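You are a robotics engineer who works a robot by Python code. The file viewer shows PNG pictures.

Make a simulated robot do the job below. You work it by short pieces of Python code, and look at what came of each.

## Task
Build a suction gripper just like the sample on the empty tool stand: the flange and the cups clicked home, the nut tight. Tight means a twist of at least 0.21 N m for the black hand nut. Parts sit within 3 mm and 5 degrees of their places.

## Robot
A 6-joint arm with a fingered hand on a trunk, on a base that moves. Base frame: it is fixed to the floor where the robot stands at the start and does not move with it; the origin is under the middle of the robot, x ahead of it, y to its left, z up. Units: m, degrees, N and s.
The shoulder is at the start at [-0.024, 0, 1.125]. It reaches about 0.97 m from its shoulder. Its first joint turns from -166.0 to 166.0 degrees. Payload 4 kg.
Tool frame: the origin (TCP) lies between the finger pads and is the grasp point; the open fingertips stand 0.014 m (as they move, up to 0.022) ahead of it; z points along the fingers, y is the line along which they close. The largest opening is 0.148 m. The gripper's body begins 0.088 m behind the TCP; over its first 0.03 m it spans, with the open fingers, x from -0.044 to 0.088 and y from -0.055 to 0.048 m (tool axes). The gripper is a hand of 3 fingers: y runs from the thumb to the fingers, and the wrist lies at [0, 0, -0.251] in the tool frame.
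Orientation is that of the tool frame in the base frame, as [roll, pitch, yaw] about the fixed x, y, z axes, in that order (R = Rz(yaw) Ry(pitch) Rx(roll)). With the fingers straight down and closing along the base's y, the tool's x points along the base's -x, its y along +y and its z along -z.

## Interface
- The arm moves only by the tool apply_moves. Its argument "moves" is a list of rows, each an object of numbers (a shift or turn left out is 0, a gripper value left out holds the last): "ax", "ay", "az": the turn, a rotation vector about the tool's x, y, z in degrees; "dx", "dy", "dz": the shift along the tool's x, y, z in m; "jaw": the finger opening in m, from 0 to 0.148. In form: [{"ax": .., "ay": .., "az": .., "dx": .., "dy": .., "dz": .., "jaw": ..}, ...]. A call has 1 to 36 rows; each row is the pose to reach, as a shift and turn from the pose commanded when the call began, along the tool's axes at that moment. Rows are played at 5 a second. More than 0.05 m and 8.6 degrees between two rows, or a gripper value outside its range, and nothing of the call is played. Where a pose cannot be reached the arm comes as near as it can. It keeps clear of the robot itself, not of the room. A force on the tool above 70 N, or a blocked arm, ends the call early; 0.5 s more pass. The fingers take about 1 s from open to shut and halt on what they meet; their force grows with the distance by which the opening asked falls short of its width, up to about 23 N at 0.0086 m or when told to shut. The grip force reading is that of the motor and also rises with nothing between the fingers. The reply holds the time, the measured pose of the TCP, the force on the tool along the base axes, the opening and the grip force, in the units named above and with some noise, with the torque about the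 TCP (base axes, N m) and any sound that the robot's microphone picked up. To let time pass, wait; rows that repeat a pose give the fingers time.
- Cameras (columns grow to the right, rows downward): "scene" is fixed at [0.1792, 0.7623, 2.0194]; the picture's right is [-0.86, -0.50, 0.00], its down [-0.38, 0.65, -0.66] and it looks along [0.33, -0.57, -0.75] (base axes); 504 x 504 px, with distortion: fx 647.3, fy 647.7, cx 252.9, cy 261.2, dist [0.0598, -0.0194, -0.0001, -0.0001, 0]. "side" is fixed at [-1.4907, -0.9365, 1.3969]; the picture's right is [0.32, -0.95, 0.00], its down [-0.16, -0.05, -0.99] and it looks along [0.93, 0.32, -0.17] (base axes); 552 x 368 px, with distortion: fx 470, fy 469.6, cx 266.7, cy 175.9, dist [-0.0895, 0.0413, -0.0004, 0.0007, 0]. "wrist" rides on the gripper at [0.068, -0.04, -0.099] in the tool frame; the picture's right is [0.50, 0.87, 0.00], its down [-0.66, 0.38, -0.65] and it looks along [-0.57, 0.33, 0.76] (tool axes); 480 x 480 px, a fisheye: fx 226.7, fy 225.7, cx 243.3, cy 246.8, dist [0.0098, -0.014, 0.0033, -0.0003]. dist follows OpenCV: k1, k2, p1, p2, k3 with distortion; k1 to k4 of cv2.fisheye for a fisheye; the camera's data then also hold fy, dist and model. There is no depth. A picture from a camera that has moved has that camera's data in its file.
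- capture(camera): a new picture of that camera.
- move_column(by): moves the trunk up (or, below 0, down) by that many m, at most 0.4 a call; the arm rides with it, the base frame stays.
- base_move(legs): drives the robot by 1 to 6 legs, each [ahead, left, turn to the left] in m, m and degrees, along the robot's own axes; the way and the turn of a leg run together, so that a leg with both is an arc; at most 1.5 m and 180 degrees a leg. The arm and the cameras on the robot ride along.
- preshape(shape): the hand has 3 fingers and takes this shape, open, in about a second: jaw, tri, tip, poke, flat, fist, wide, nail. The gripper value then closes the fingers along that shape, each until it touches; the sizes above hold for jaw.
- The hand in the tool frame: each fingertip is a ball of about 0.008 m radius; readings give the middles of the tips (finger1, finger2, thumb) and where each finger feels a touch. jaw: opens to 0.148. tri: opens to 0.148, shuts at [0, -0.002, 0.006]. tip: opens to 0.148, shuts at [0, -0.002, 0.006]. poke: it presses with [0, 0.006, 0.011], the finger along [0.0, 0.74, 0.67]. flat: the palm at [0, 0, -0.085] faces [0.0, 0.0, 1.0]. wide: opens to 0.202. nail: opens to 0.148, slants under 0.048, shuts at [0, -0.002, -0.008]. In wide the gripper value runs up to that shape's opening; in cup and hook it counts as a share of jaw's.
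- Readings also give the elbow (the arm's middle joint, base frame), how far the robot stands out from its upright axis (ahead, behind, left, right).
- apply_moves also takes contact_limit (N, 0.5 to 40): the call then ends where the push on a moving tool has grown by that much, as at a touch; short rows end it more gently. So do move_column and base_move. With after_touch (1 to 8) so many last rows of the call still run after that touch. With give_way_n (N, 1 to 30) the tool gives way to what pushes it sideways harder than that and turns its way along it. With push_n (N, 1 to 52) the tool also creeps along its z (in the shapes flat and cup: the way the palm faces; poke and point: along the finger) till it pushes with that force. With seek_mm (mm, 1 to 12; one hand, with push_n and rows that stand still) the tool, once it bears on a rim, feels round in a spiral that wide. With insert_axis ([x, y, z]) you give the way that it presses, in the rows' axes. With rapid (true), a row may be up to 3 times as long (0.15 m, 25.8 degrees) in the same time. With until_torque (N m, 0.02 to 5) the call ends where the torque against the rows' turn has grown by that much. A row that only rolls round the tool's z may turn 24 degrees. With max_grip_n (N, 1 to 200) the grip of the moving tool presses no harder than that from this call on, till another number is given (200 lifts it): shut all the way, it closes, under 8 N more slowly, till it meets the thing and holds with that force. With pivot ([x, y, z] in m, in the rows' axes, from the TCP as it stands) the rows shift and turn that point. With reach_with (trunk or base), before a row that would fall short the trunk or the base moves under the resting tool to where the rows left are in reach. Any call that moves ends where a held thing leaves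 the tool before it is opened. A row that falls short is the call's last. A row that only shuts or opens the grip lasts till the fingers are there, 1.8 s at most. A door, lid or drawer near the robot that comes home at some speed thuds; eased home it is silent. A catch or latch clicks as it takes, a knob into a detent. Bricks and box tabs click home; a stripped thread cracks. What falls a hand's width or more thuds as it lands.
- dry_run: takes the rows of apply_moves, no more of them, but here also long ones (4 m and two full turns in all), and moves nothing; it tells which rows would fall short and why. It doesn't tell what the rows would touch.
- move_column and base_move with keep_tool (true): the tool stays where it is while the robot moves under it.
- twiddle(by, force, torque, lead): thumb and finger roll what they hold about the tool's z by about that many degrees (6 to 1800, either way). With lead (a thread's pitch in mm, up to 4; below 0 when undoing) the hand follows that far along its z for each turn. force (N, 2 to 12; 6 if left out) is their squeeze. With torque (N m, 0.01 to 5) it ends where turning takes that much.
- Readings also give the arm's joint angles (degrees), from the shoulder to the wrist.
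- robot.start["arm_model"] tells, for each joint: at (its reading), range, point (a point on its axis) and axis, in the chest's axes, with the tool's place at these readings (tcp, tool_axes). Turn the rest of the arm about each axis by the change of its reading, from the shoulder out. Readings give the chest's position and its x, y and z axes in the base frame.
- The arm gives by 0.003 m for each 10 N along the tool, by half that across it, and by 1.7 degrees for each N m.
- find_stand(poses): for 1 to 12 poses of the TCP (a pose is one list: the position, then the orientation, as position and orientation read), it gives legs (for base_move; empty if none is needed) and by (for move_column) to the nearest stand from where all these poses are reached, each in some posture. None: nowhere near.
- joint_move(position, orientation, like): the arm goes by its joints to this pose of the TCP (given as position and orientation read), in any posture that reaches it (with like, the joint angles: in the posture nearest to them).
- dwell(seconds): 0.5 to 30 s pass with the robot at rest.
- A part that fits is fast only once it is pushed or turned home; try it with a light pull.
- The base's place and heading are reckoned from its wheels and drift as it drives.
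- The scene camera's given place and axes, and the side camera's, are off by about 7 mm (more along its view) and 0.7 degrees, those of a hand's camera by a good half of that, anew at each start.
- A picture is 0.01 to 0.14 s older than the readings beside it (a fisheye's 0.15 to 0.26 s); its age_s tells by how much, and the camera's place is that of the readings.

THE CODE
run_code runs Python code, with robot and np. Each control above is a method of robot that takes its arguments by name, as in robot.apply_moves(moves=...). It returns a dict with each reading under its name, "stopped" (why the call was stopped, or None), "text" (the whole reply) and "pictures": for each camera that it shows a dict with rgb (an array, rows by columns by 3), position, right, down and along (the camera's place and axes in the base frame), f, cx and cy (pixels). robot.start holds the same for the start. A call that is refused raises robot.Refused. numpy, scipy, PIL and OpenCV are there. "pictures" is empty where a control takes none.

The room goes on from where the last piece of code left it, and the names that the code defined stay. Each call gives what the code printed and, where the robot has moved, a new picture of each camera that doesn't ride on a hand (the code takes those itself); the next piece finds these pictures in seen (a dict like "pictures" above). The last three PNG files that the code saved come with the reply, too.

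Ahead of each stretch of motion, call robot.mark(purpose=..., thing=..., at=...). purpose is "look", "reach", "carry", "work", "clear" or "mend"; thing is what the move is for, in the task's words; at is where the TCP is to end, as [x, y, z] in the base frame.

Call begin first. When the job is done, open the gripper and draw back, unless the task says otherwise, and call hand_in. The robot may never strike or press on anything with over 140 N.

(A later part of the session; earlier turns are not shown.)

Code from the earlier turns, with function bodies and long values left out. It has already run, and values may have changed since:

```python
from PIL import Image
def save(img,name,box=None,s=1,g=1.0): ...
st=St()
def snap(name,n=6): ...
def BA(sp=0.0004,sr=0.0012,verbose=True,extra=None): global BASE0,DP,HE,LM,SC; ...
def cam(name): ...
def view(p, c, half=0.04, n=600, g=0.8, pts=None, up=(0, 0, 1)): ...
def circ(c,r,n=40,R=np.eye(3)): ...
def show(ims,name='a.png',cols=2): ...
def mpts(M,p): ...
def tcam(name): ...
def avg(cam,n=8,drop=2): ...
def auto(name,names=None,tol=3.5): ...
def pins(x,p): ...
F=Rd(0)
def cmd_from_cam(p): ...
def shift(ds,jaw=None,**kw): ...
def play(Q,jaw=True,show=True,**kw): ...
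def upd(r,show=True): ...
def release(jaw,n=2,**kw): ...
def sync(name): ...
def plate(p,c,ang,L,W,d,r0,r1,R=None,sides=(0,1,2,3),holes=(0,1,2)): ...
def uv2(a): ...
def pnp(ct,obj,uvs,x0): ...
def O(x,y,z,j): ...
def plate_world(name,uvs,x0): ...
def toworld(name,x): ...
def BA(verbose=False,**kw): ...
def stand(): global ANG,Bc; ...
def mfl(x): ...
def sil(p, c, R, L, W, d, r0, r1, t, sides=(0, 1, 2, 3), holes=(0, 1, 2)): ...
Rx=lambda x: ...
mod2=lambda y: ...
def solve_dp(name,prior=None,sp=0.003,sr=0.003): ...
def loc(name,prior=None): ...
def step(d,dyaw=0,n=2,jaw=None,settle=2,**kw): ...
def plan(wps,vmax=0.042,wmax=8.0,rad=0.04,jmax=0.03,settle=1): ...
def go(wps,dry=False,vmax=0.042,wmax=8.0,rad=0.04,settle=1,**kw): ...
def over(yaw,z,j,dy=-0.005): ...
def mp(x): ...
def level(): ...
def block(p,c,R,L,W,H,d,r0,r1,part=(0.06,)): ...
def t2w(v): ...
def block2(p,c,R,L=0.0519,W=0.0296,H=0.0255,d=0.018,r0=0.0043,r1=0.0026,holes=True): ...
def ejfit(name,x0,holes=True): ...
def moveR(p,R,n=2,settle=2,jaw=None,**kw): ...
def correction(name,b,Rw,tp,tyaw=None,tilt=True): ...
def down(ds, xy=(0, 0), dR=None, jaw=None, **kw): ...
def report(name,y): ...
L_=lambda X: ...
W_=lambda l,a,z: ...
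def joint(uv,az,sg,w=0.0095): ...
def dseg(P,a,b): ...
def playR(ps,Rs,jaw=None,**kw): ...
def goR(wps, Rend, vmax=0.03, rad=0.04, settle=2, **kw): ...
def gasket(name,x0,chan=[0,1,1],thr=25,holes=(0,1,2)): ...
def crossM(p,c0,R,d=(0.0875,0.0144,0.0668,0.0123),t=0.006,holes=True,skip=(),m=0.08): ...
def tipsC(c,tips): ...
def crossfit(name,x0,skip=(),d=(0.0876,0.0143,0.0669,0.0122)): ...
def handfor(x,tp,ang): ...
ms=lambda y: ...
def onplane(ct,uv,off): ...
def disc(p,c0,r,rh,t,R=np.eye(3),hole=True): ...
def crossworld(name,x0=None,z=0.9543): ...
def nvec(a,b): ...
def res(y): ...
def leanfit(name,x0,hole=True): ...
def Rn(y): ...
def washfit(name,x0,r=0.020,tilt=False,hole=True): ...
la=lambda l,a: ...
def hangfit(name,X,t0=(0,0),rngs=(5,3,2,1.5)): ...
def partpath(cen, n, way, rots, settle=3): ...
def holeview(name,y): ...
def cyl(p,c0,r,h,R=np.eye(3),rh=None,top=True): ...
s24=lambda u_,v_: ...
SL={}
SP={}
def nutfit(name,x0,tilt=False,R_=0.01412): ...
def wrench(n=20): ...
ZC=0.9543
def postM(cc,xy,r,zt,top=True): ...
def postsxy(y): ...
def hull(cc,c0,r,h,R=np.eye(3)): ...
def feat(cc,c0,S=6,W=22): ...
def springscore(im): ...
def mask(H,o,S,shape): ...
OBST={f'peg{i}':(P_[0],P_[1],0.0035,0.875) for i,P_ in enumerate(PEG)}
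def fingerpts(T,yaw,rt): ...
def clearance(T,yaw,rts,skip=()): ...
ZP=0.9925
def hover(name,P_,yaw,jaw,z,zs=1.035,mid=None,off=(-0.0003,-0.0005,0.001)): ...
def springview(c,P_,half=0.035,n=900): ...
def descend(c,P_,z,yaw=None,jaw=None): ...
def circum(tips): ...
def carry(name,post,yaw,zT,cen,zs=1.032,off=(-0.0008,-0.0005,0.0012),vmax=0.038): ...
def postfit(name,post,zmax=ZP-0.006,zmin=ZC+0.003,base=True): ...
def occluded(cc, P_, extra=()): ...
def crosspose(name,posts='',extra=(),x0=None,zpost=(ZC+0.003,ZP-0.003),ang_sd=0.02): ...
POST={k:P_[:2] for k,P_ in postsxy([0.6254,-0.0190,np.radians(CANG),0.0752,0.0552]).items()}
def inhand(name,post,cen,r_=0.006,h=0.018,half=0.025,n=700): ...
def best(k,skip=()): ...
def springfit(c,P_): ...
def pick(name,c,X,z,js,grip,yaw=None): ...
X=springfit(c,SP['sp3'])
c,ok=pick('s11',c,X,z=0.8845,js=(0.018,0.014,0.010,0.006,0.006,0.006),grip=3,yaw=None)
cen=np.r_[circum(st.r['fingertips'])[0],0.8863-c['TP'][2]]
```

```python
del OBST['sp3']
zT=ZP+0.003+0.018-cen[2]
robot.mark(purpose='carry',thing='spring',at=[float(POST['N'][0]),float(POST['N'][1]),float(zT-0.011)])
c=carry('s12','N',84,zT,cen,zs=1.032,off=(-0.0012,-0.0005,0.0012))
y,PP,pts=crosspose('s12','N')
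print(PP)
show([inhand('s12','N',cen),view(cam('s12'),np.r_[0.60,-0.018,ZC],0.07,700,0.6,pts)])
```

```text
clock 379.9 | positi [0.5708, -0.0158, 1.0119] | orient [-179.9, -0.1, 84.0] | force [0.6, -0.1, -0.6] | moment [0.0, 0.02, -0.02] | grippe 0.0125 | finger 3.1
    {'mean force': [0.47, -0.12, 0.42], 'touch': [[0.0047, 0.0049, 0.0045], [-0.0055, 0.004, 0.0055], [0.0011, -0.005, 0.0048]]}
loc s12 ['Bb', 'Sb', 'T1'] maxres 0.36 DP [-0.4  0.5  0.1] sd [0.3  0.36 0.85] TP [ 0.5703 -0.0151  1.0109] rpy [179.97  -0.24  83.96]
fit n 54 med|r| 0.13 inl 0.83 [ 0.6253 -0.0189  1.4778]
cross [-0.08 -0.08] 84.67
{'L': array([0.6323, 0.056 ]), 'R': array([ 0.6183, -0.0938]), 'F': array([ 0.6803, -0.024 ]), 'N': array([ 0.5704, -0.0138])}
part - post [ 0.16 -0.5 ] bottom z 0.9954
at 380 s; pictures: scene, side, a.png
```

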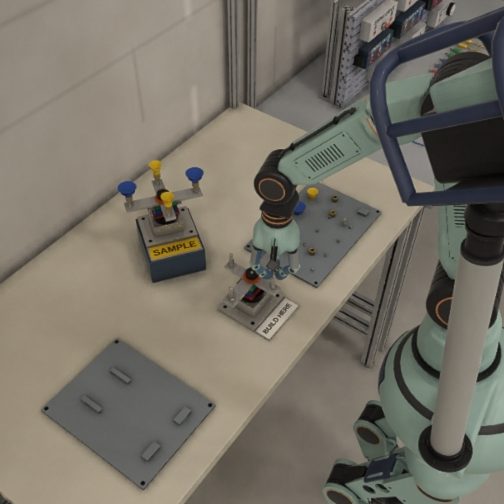

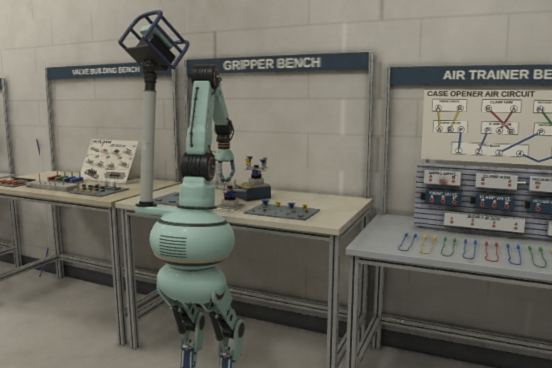

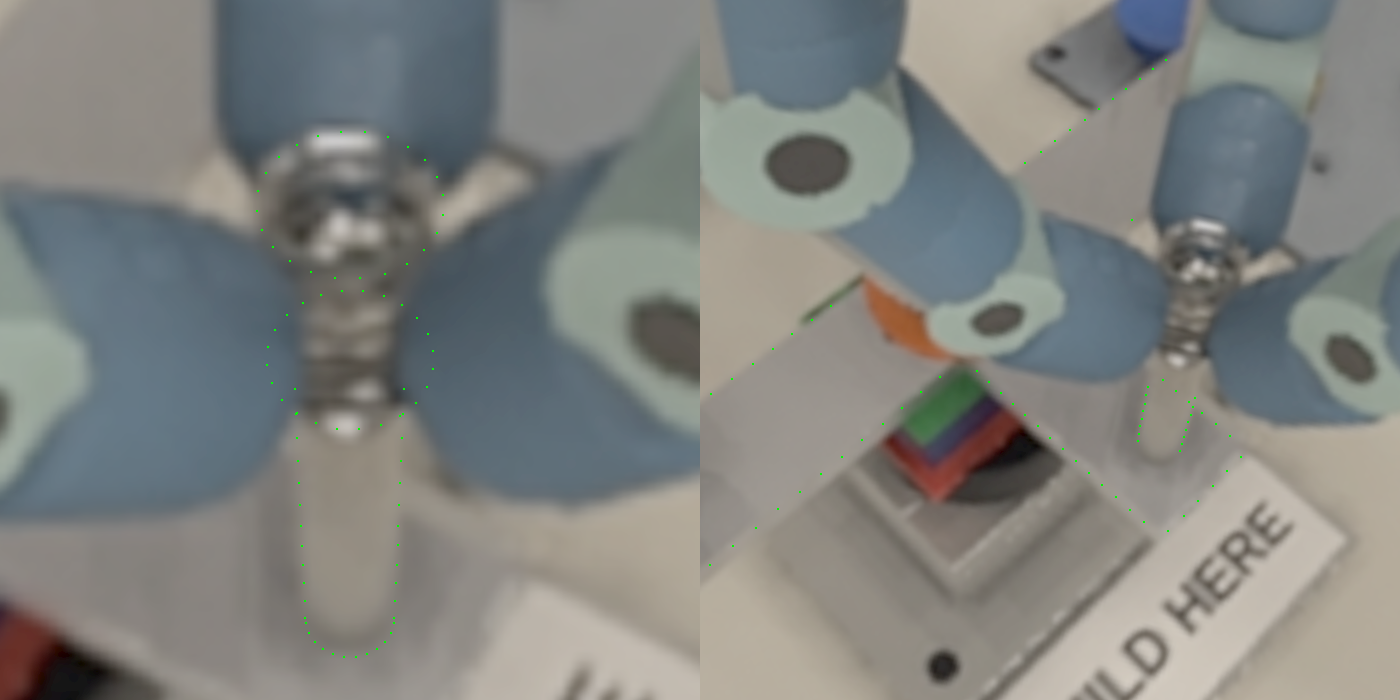

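```python
POST['N']=np.array([0.5704,-0.0139])
r=down([0.0005,0.002,0.004,0.006,0.008,0.010,0.011,0.011],(-0.0003,0.0010),contact_limit=1.8)
p=snap('s13',8); c=loc('s13')
save(inhand('s13','N',cen,n=900),'a.png')
```

```text
clock 381.9 | positi [0.5708, -0.0144, 1.0019] | orient [-179.9, -0.1, 84.0] | force [-0.3, 0.0, -0.1] | moment [0.03, 0.0, 0.03] | grippe 0.0105 | finger 2.7
    {'touch': [[0.0041, 0.0039, 0.0046], [-0.006, 0.0025, 0.0048], [-0.0013, -0.0071, 0.0045]]}
loc s13 ['Bb', 'Sa', 'Sb'] maxres 0.17 DP [0.  0.1 0.3] sd [0.25 0.38 0.8 ] TP [ 0.5701 -0.0139  1.001 ] rpy [-179.88   -0.06   83.81]
part - post [-0.03  0.5 ] bottom z 0.9855
at 382 s; pictures: scene, side, a.png
```

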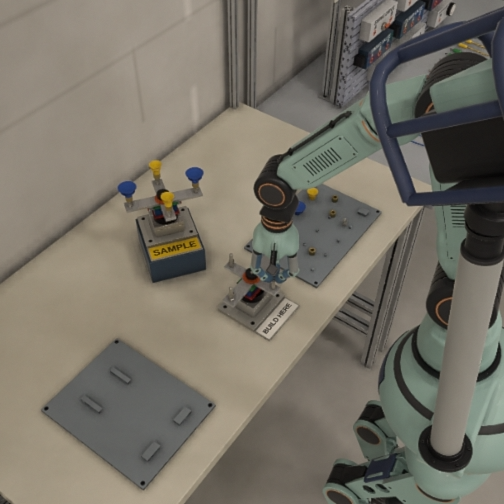

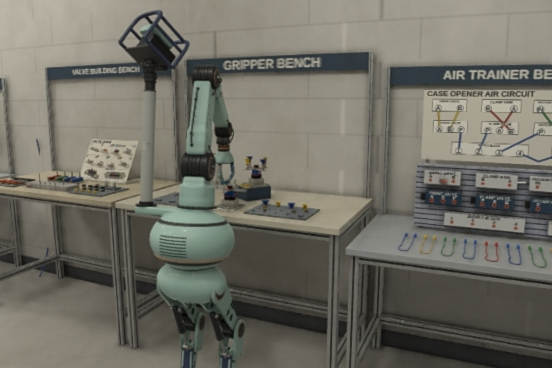

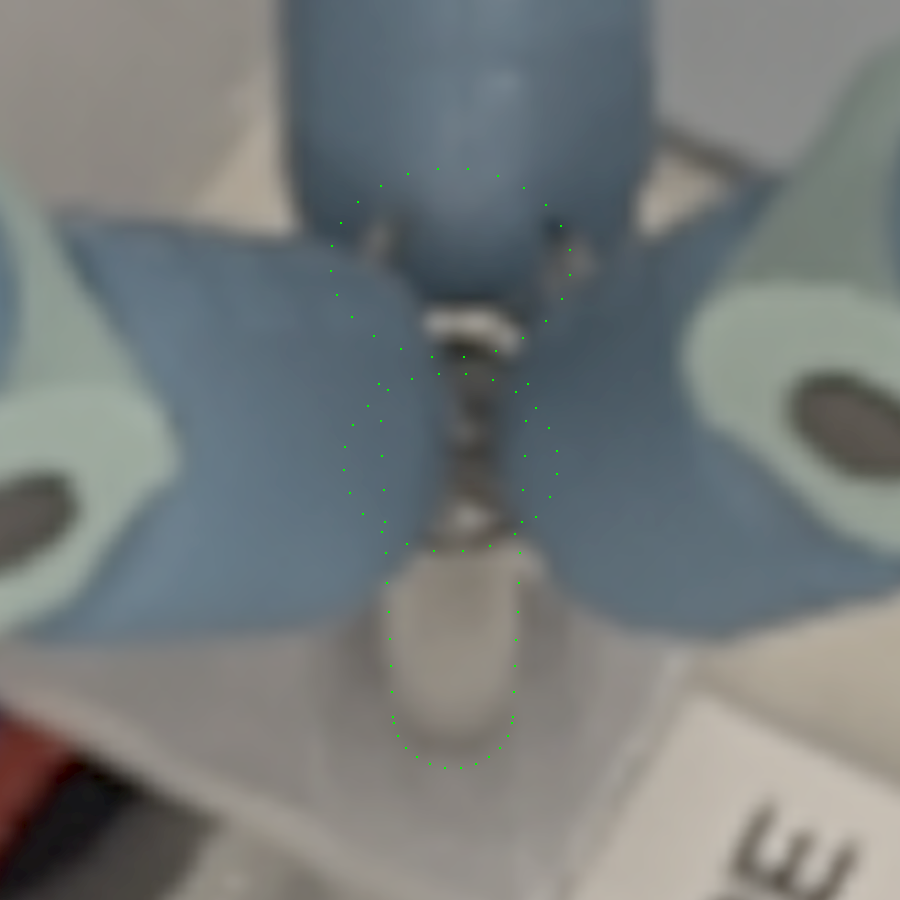

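```python
ims=[]
for nm,po in (('s8','F'),('s13','N')):
    cc=cam(nm); ims.append(view(cc,np.r_[POST[po],0.990],0.018,700,0.55,np.vstack([circ(np.r_[POST[po],ZP],0.004,24)])))
p=snap('s14',10); DP['s14']=DP['s13'].copy(); cc=cam('s14')
ims.append(view(cc,np.r_[POST['N'],0.990],0.018,700,0.55))
ims.append(view(cam('s12'),np.r_[POST['N'],0.999],0.018,700,0.55))
show(ims); print(st.r['fingertips'],circum(st.r['fingertips']))
```

```text
[[0.0078, 0.0053, 0.0039], [-0.0087, 0.005, 0.0054], [0.0006, -0.0116, 0.0049]] (array([-0.0003,  0.0012]), np.float64(0.010423684304164038), np.float64(-0.004733333333333333))
at 382 s; pictures: a.png
```

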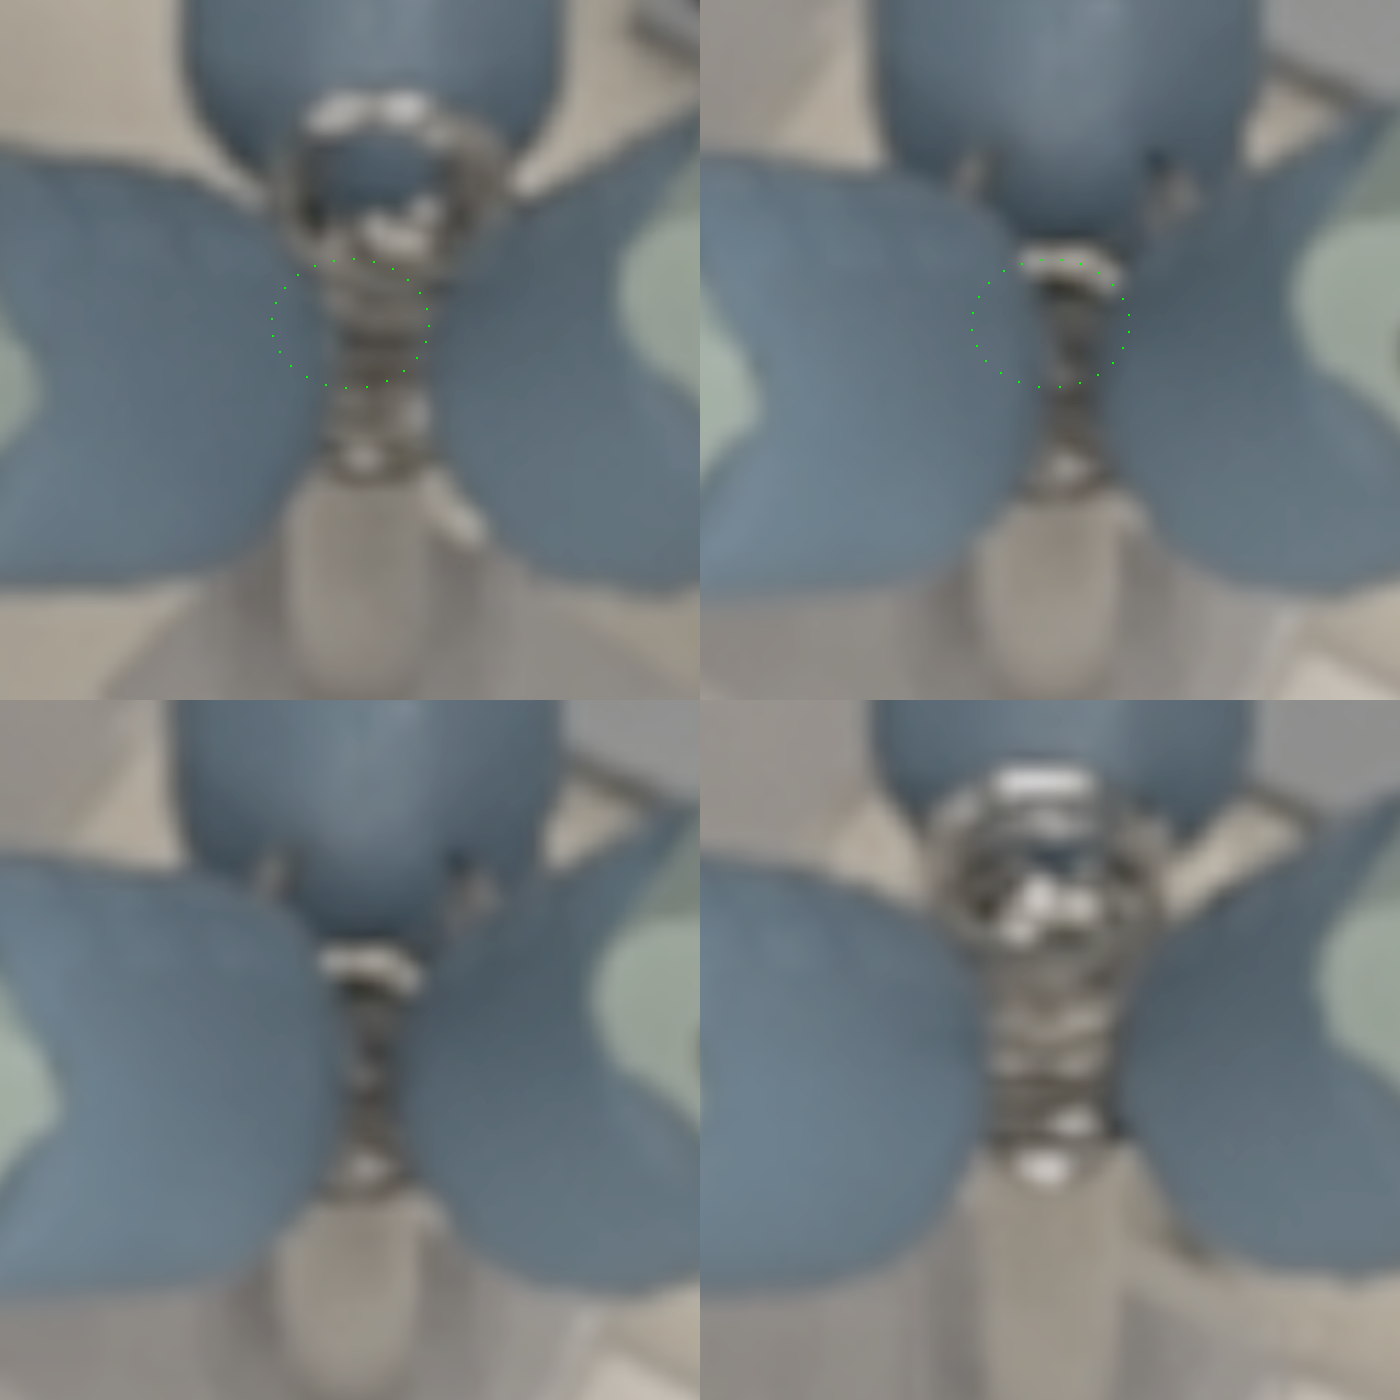

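```python
robot.mark(purpose='clear',thing='spring',at=[float(v) for v in st.cmd[0]])
r=robot.apply_moves(moves=[dict(jaw=0.0130),dict(jaw=0.0130)]); upd(r); st.jaw=0.013
p=snap('s15',8); DP['s15']=DP['s13'].copy(); cc=cam('s15'); print(circum(r['fingertips']))
save(view(cc,np.r_[POST['N'],0.985],0.025,900,0.55,circ(np.r_[POST['N'],ZP],0.004,24)),'a.png')
```

```text
clock 382.6 | positi [0.5707, -0.0144, 1.002] | orient [-179.9, -0.1, 84.0] | force [-0.2, 0.0, -0.2] | moment [-0.01, 0.01, -0.02] | grippe 0.0118 | finger 0.0
    {'mean force': [0.12, 0.05, 0.25]}
PICTURE CHANGED during capture 49.44444444444446
(array([-0.0006,  0.0012]), np.float64(0.011409265760010055), np.float64(-0.0045000000000000005))
at 383 s; pictures: scene, side, a.png
```

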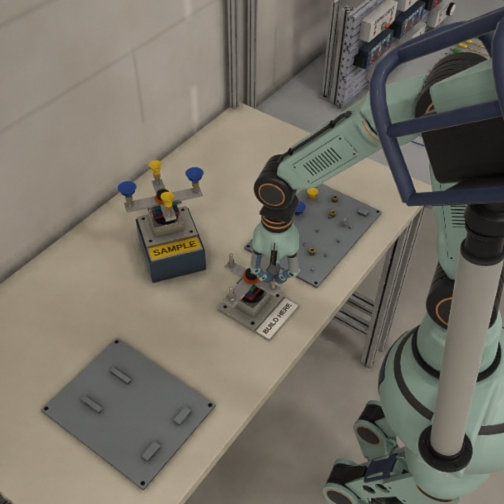

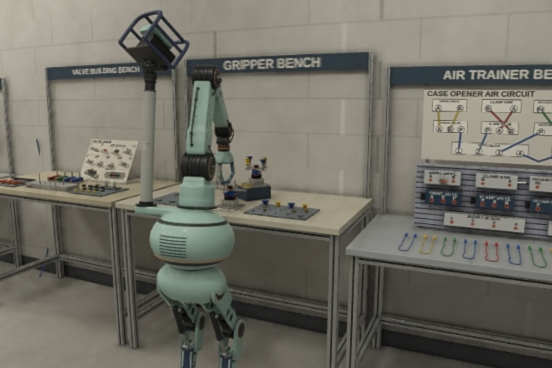

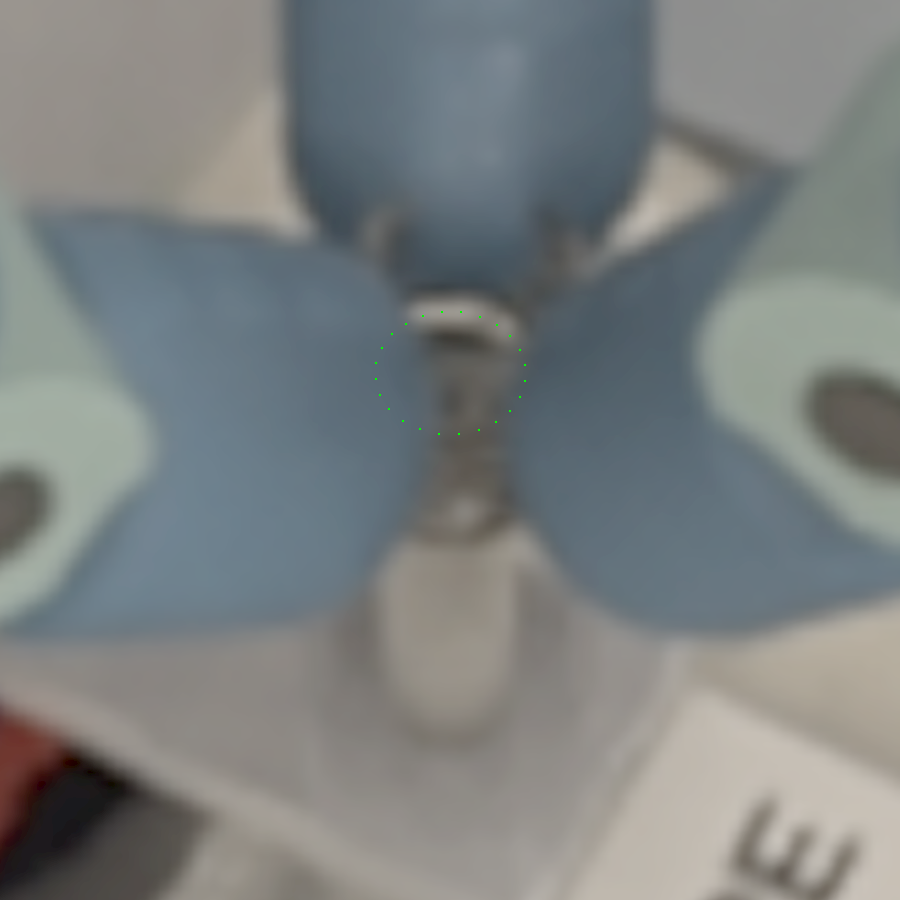

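```python
p=snap('s16',16); DP['s16']=DP['s13'].copy(); cc=cam('s16')
a=view(cc,np.r_[POST['N'],0.992],0.014,700,0.5)
def stretch(a,lo=2,hi=99.5):
    a=a.astype(float); l,h=np.percentile(a,[lo,hi]); return np.clip((a-l)/(h-l)*255,0,255).astype(np.uint8)
sc=avg('scene',16); sd=avg('side',16)
b=view(sc,np.r_[POST['N'],0.992],0.05,700,0.7); d=view(sd,np.r_[POST['N'],0.992],0.08,700,0.7)
raw=np.array(Image.fromarray(cc['rgb'].astype(np.uint8)).crop((200,205,290,295)).resize((700,700),Image.BICUBIC))
show([stretch(a),stretch(raw),b,d])
r=robot.dwell(seconds=0.5) if False else None
```

```text
at 383 s; pictures: a.png
```

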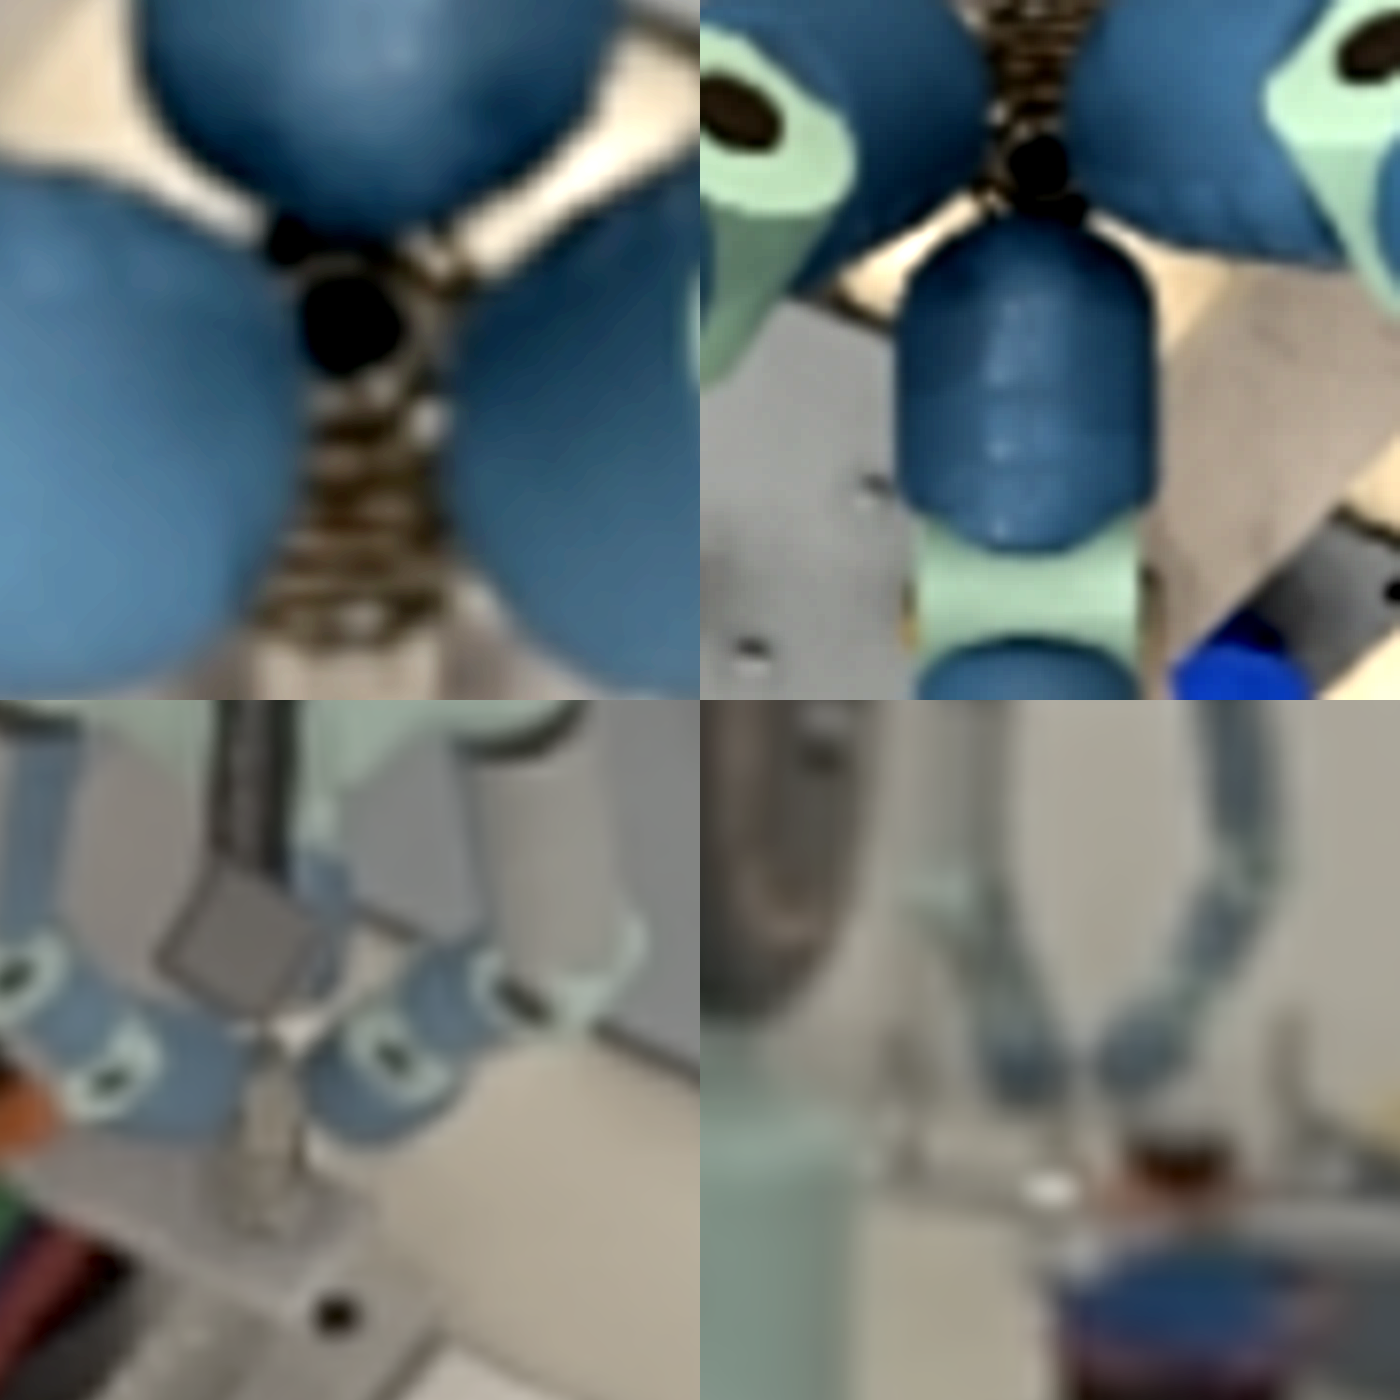

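```python
r=robot.apply_moves(moves=[dict(jaw=0.018),dict(jaw=0.022),dict(jaw=0.022)]); upd(r); st.jaw=0.022
p=snap('s17',8); DP['s17']=DP['s13'].copy(); cc=cam('s17')
save(view(cc,np.r_[POST['N'],0.975],0.035,900,0.55),'a.png')
```

```text
clock 384.0 | positi [0.5707, -0.0144, 1.002] | orient [-179.9, -0.1, 84.0] | force [0.1, 0.2, -0.3] | moment [0.01, 0.01, -0.01] | grippe 0.0235 | finger 0.1
    {'mean force': [-0.51, -0.25, 0.06]}
at 384 s; pictures: scene, side, a.png
```

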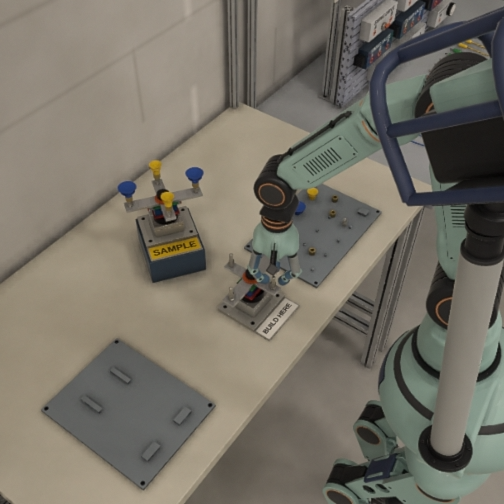

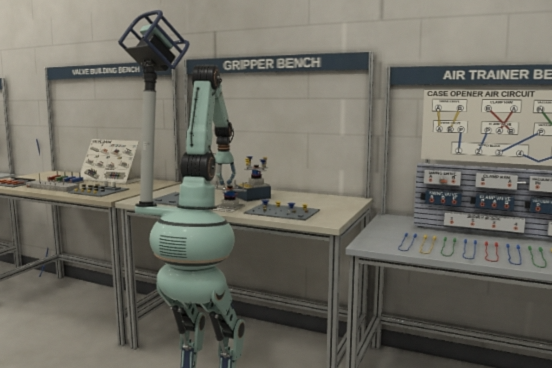

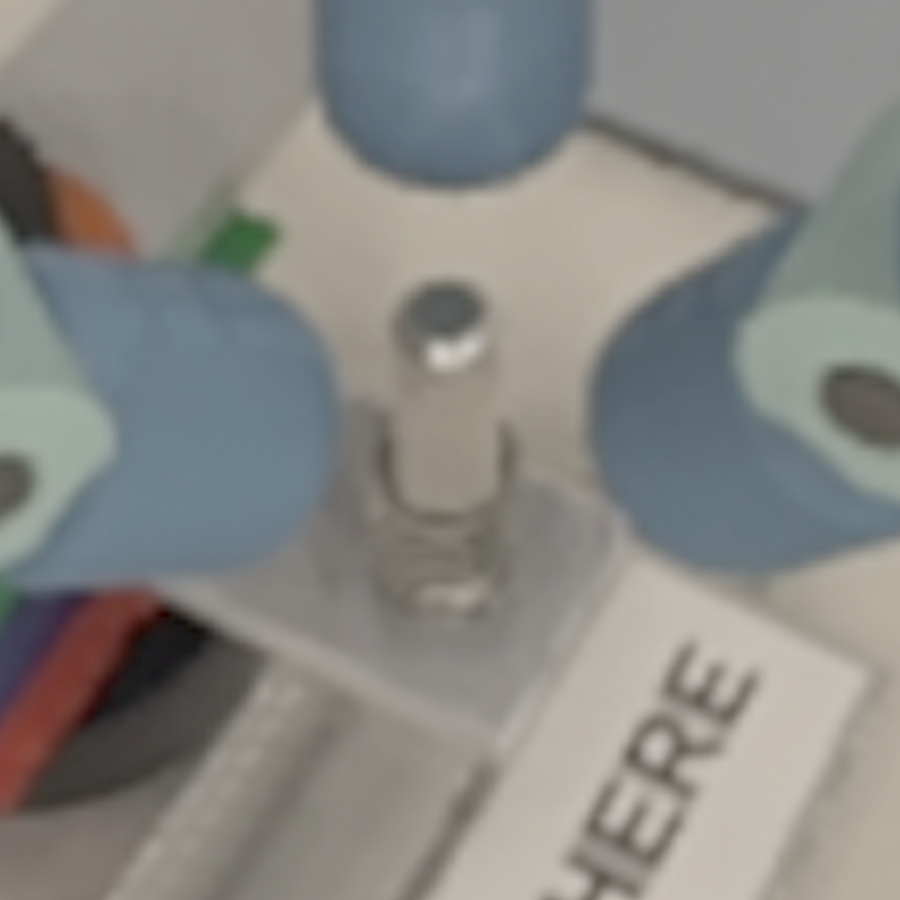

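```python
print(best('sp4'))
robot.mark(purpose='reach',thing='spring',at=[float(SP['sp4'][0]),float(SP['sp4'][1]),0.8848])
c=hover('s18',SP['sp4'],24,jaw=0.022,z=0.907,zs=1.028)
X=springfit(c,SP['sp4']); save(springview(c,X,0.045),'a.png')
```

```text
(np.float64(2.3), 'sl2', 21)
clock 387.3 | positi [0.5474, -0.3482, 0.9083] | orient [-179.7, -0.2, 23.8] | force [-0.1, 0.0, -0.1] | moment [-0.02, -0.02, 0.01] | grippe 0.0231 | finger 0.1
    {'mean force': [-0.37, -0.14, -0.29]}
loc s18 ['T2'] maxres 0.00 DP [ 0.2  1.4 -1.7] sd [1.32 2.26 1.85] TP [ 0.5478 -0.3473  0.9059] rpy [-179.74   -0.15   23.87]
spring seen - map [ 0.45 -0.77]
at 387 s; pictures: scene, side, a.png
```

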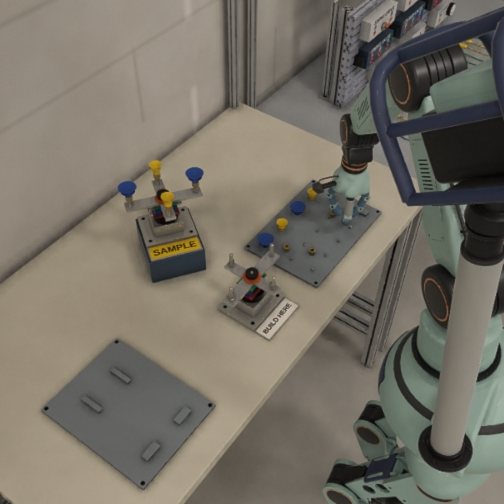

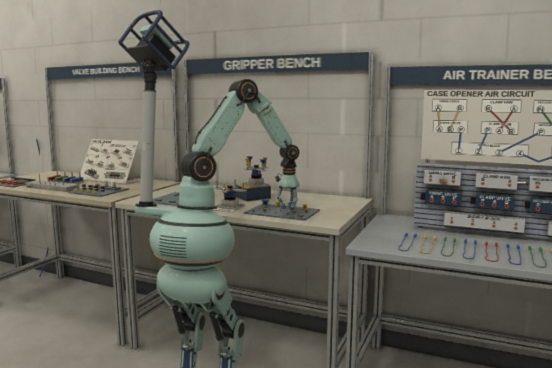

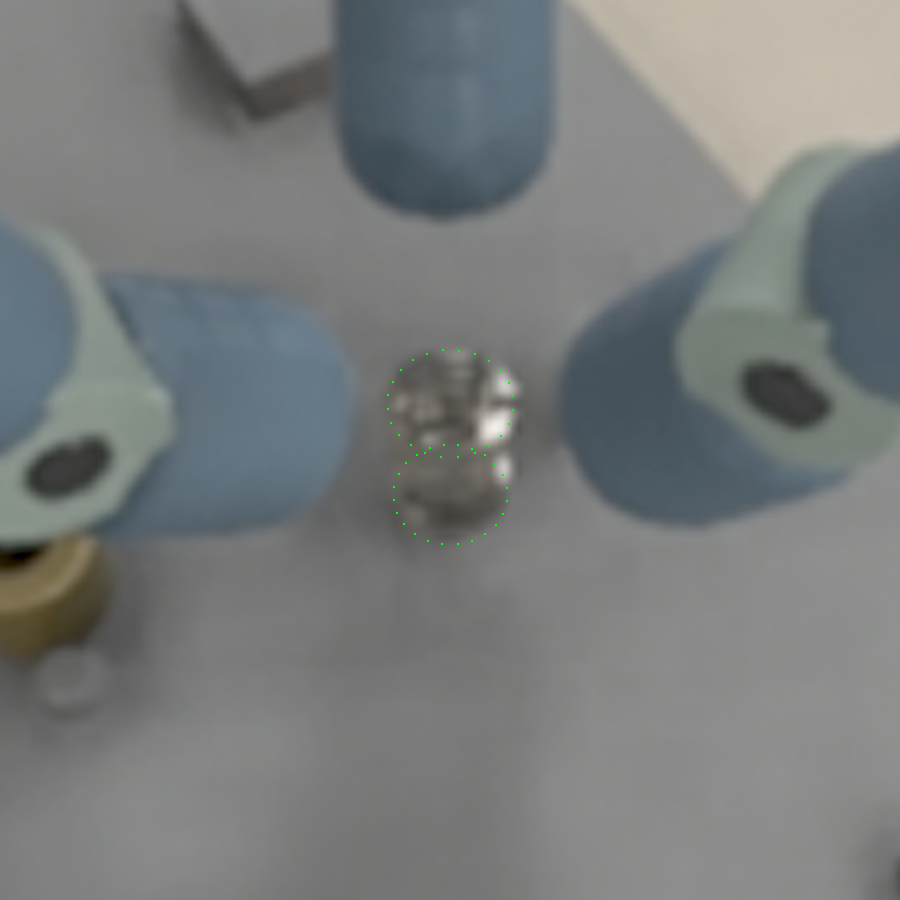

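```python
c,ok=pick('s19',c,X,z=0.8838,js=(0.018,0.014,0.011,0.008,0.008,0.008),grip=2.5,yaw=22)
cen=np.r_[circum(st.r['fingertips'])[0],0.8863-c['TP'][2]]; print(cen)
save(springview(c,np.r_[(c['TP']+c['TR']@F@cen)],0.03),'a.png')
```

```text
clock 391.1 | positi [0.549, -0.3458, 0.8865] | orient [-179.8, -0.2, 22.0] | force [-0.7, -0.1, 0.4] | moment [-0.03, 0.01, 0.03] | grippe 0.0122 | finger 2.2
    {'mean force': [-0.02, -0.08, -0.04], 'touch': [[0.005, 0.003, 0.0059], [-0.0047, 0.003, 0.0054], [-0.0013, -0.0066, 0.0049]]}
(array([-0.0005,  0.0006]), np.float64(0.012684396403437156), np.float64(-0.005666666666666667))
loc s19 ['T2'] maxres 0.00 DP [-0.1  0.4 -0.8] sd [1.31 2.3  1.61] TP [ 0.5485 -0.3456  0.8843] rpy [-179.76   -0.2    21.91]
[-0.0005  0.0006  0.002 ]
at 391 s; pictures: scene, side, a.png
```

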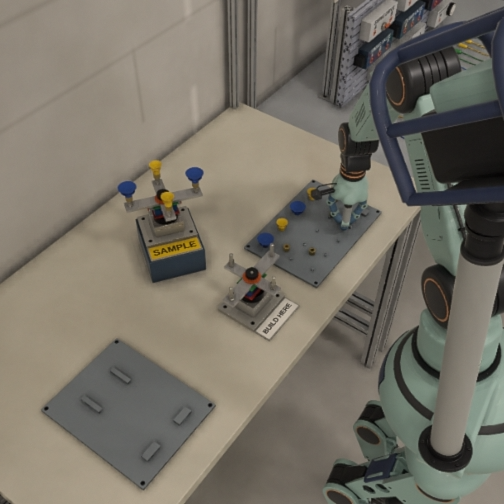

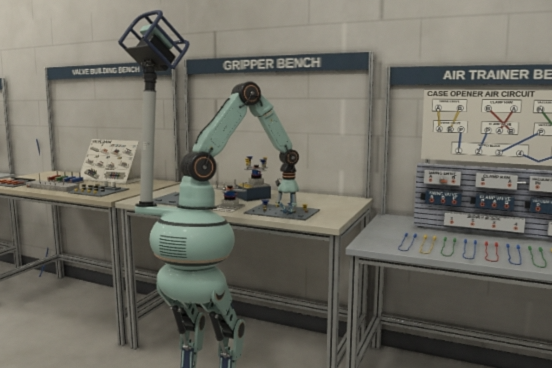

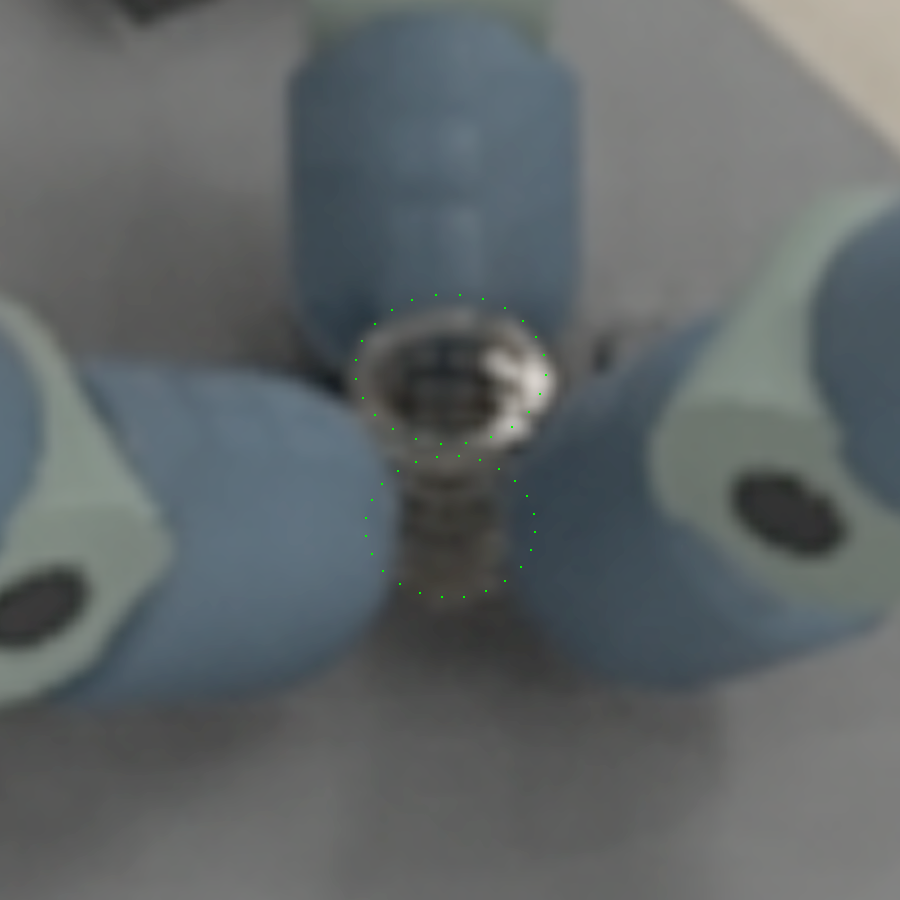

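```python
del OBST['sp4']
POST['R']=np.array([0.6185,-0.0938])
zT=ZP+0.0035+0.018-cen[2]
robot.mark(purpose='carry',thing='spring',at=[float(POST['R'][0]),float(POST['R'][1]),float(zT-0.011)])
c=carry('s20','R',57,zT,cen,zs=1.032,off=(-0.0008,-0.0002,0.0014))
y,PP,pts=crosspose('s20','R')
print(PP)
show([inhand('s20','R',cen),view(cam('s20'),np.r_[0.62,-0.07,ZC],0.07,700,0.6,pts)])
```

```text
clock 394.6 | positi [0.6193, -0.0935, 1.0127] | orient [-179.9, -0.3, 56.8] | force [0.7, 0.8, -0.7] | moment [0.03, 0.01, -0.04] | grippe 0.012 | finger 2.3
    {'mean force': [-0.36, -0.62, -0.16], 'touch': [[0.0048, 0.0034, 0.0047], [-0.005, 0.0032, 0.0056], [-0.0007, -0.0064, 0.0059]]}
loc s20 ['Ba', 'Bb', 'Bc', 'Bd', 'Sa', 'Sd', 'T1', 'T4'] maxres 0.26 DP [-0.6  0.2  0.2] sd [0.22 0.28 0.2 ] TP [ 0.6184 -0.094   1.0124] rpy [-179.89   -0.61   56.74]
fit n 118 med|r| 0.32 inl 0.72 [ 0.6253 -0.0195  1.4759]
cross [-0.07 -0.68] 84.56
{'L': array([0.6325, 0.0554]), 'R': array([ 0.6182, -0.0943]), 'F': array([ 0.6803, -0.0247]), 'N': array([ 0.5704, -0.0142])}
part - post [-0.84 -0.23] bottom z 0.9964
at 395 s; pictures: scene, side, a.png
```

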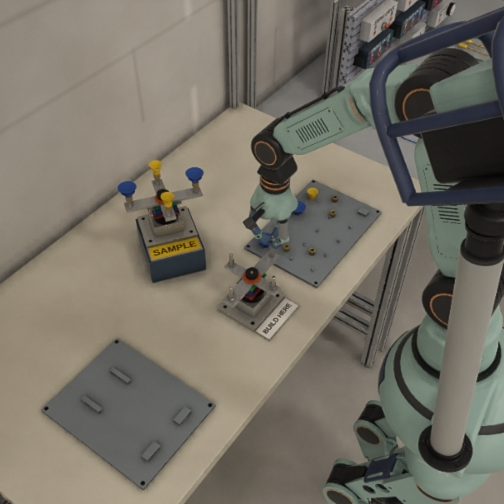

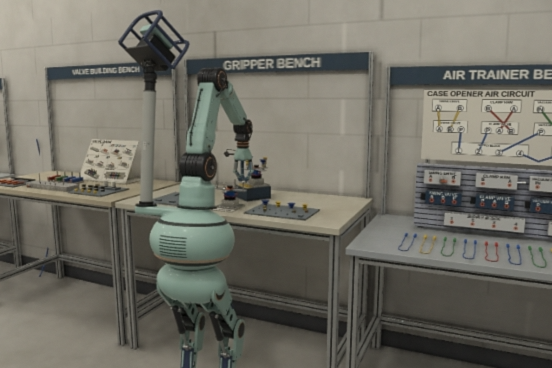

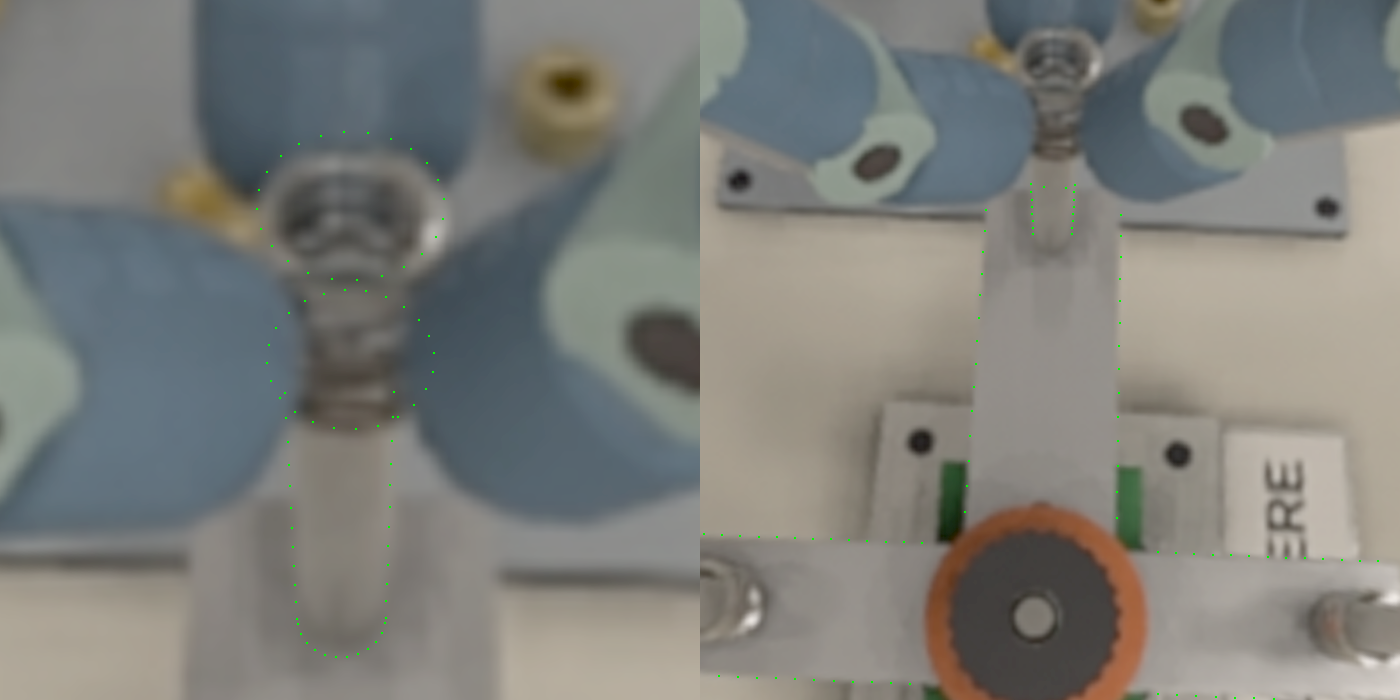

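```python
POST['R']=np.array([0.6182,-0.0942])
r=down([0.0008,0.003,0.005,0.007,0.009,0.0105,0.0105],(0.0005,-0.0003),contact_limit=1.8)
p=snap('s21',8); c=loc('s21')
save(inhand('s21','R',cen,n=900),'a.png')
```

```text
clock 396.2 | positi [0.6195, -0.0953, 1.002] | orient [-179.9, -0.3, 56.8] | force [0.4, 0.2, 0.0] | moment [-0.03, 0.01, 0.0] | grippe 0.012 | finger 2.5
    {'touch': [[0.0045, 0.0029, 0.0061], [-0.0047, 0.0027, 0.0053], [-0.0019, -0.0075, 0.0063]]}
loc s21 ['Ba', 'Bb', 'Bc', 'Bd', 'Sa', 'Sd', 'T1', 'T4'] maxres 0.27 DP [-1.2 -0.2 -0.2] sd [0.2  0.24 0.19] TP [ 0.6192 -0.0953  1.0028] rpy [-179.86   -0.62   56.7 ]
part - post [ 0.19 -1.13] bottom z 0.9867
at 396 s; pictures: scene, side, a.png
```

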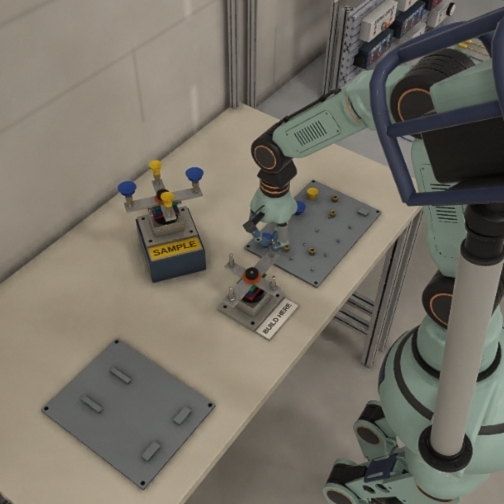

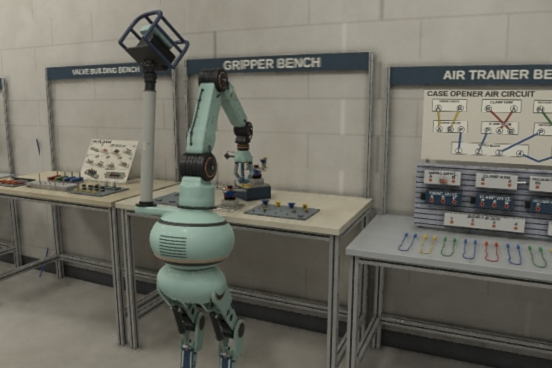

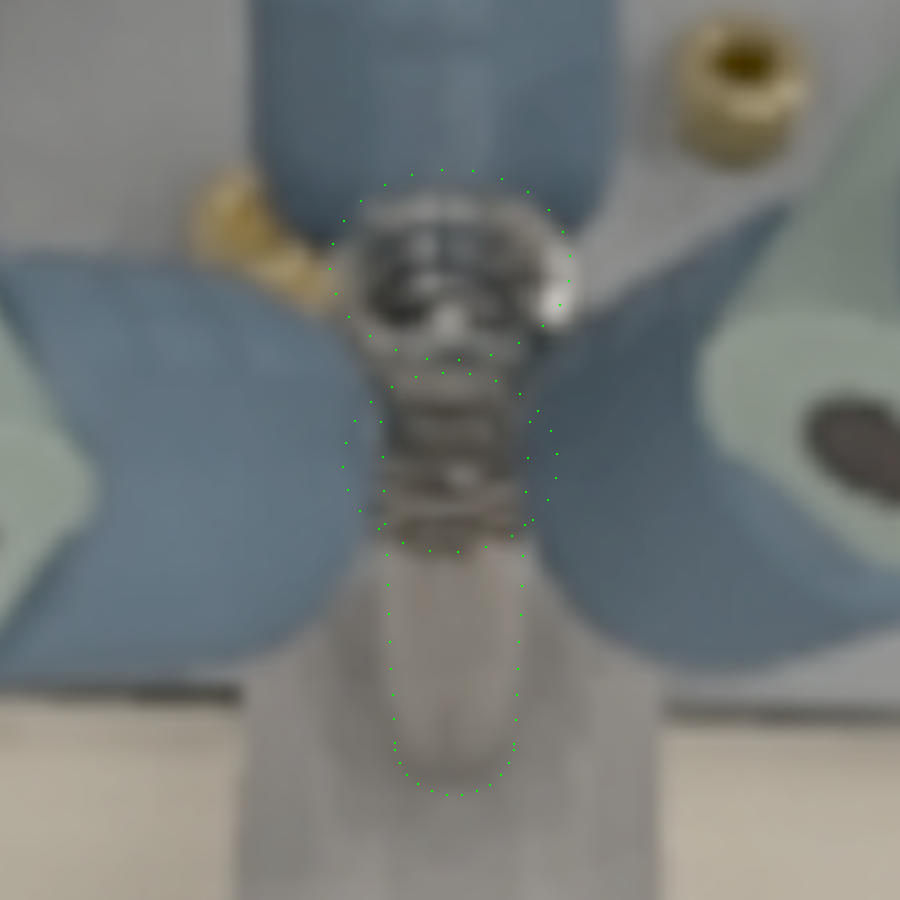

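```python
robot.mark(purpose='clear',thing='spring',at=[float(v) for v in st.cmd[0]-[0,0,0.003]])
p0=st.cmd[0].copy(); y0=st.yaw
r=play(np.array([[*(p0-[0,0,d]),y0,j] for d,j in ((0.002,0.008),(0.003,0.008),(0.003,0.017),(0.003,0.025),(0.003,0.025))]))
p=snap('s22',8); c=loc('s22')
save(view(c,np.r_[POST['R'],0.975],0.035,900,0.55),'a.png')
for k in SL: print(k,best(k))
```

```text
clock 397.9 | positi [0.6189, -0.0943, 1.0011] | orient [-179.9, -0.3, 56.8] | force [0.3, 0.2, -0.2] | moment [0.04, 0.03, 0.0] | grippe 0.0259 | finger 0.1
    {'mean force': [0.35, 0.07, -0.1]}
loc s22 ['Ba', 'Bb', 'Bc', 'Bd', 'Sa', 'Sd', 'T4'] maxres 0.20 DP [-1.5 -1.5 -0. ] sd [0.18 0.27 0.19] TP [ 0.619  -0.0954  0.9993] rpy [-179.9    -0.68   56.72]
sl1 (np.float64(20.6), 'sl2', 102)
sl2 (np.float64(3.0), 'peg7', 51)
sl3 (np.float64(12.1), 'peg1', 57)
sl4 (np.float64(10.0), 'y1', 114)
at 398 s; pictures: scene, side, a.png
```

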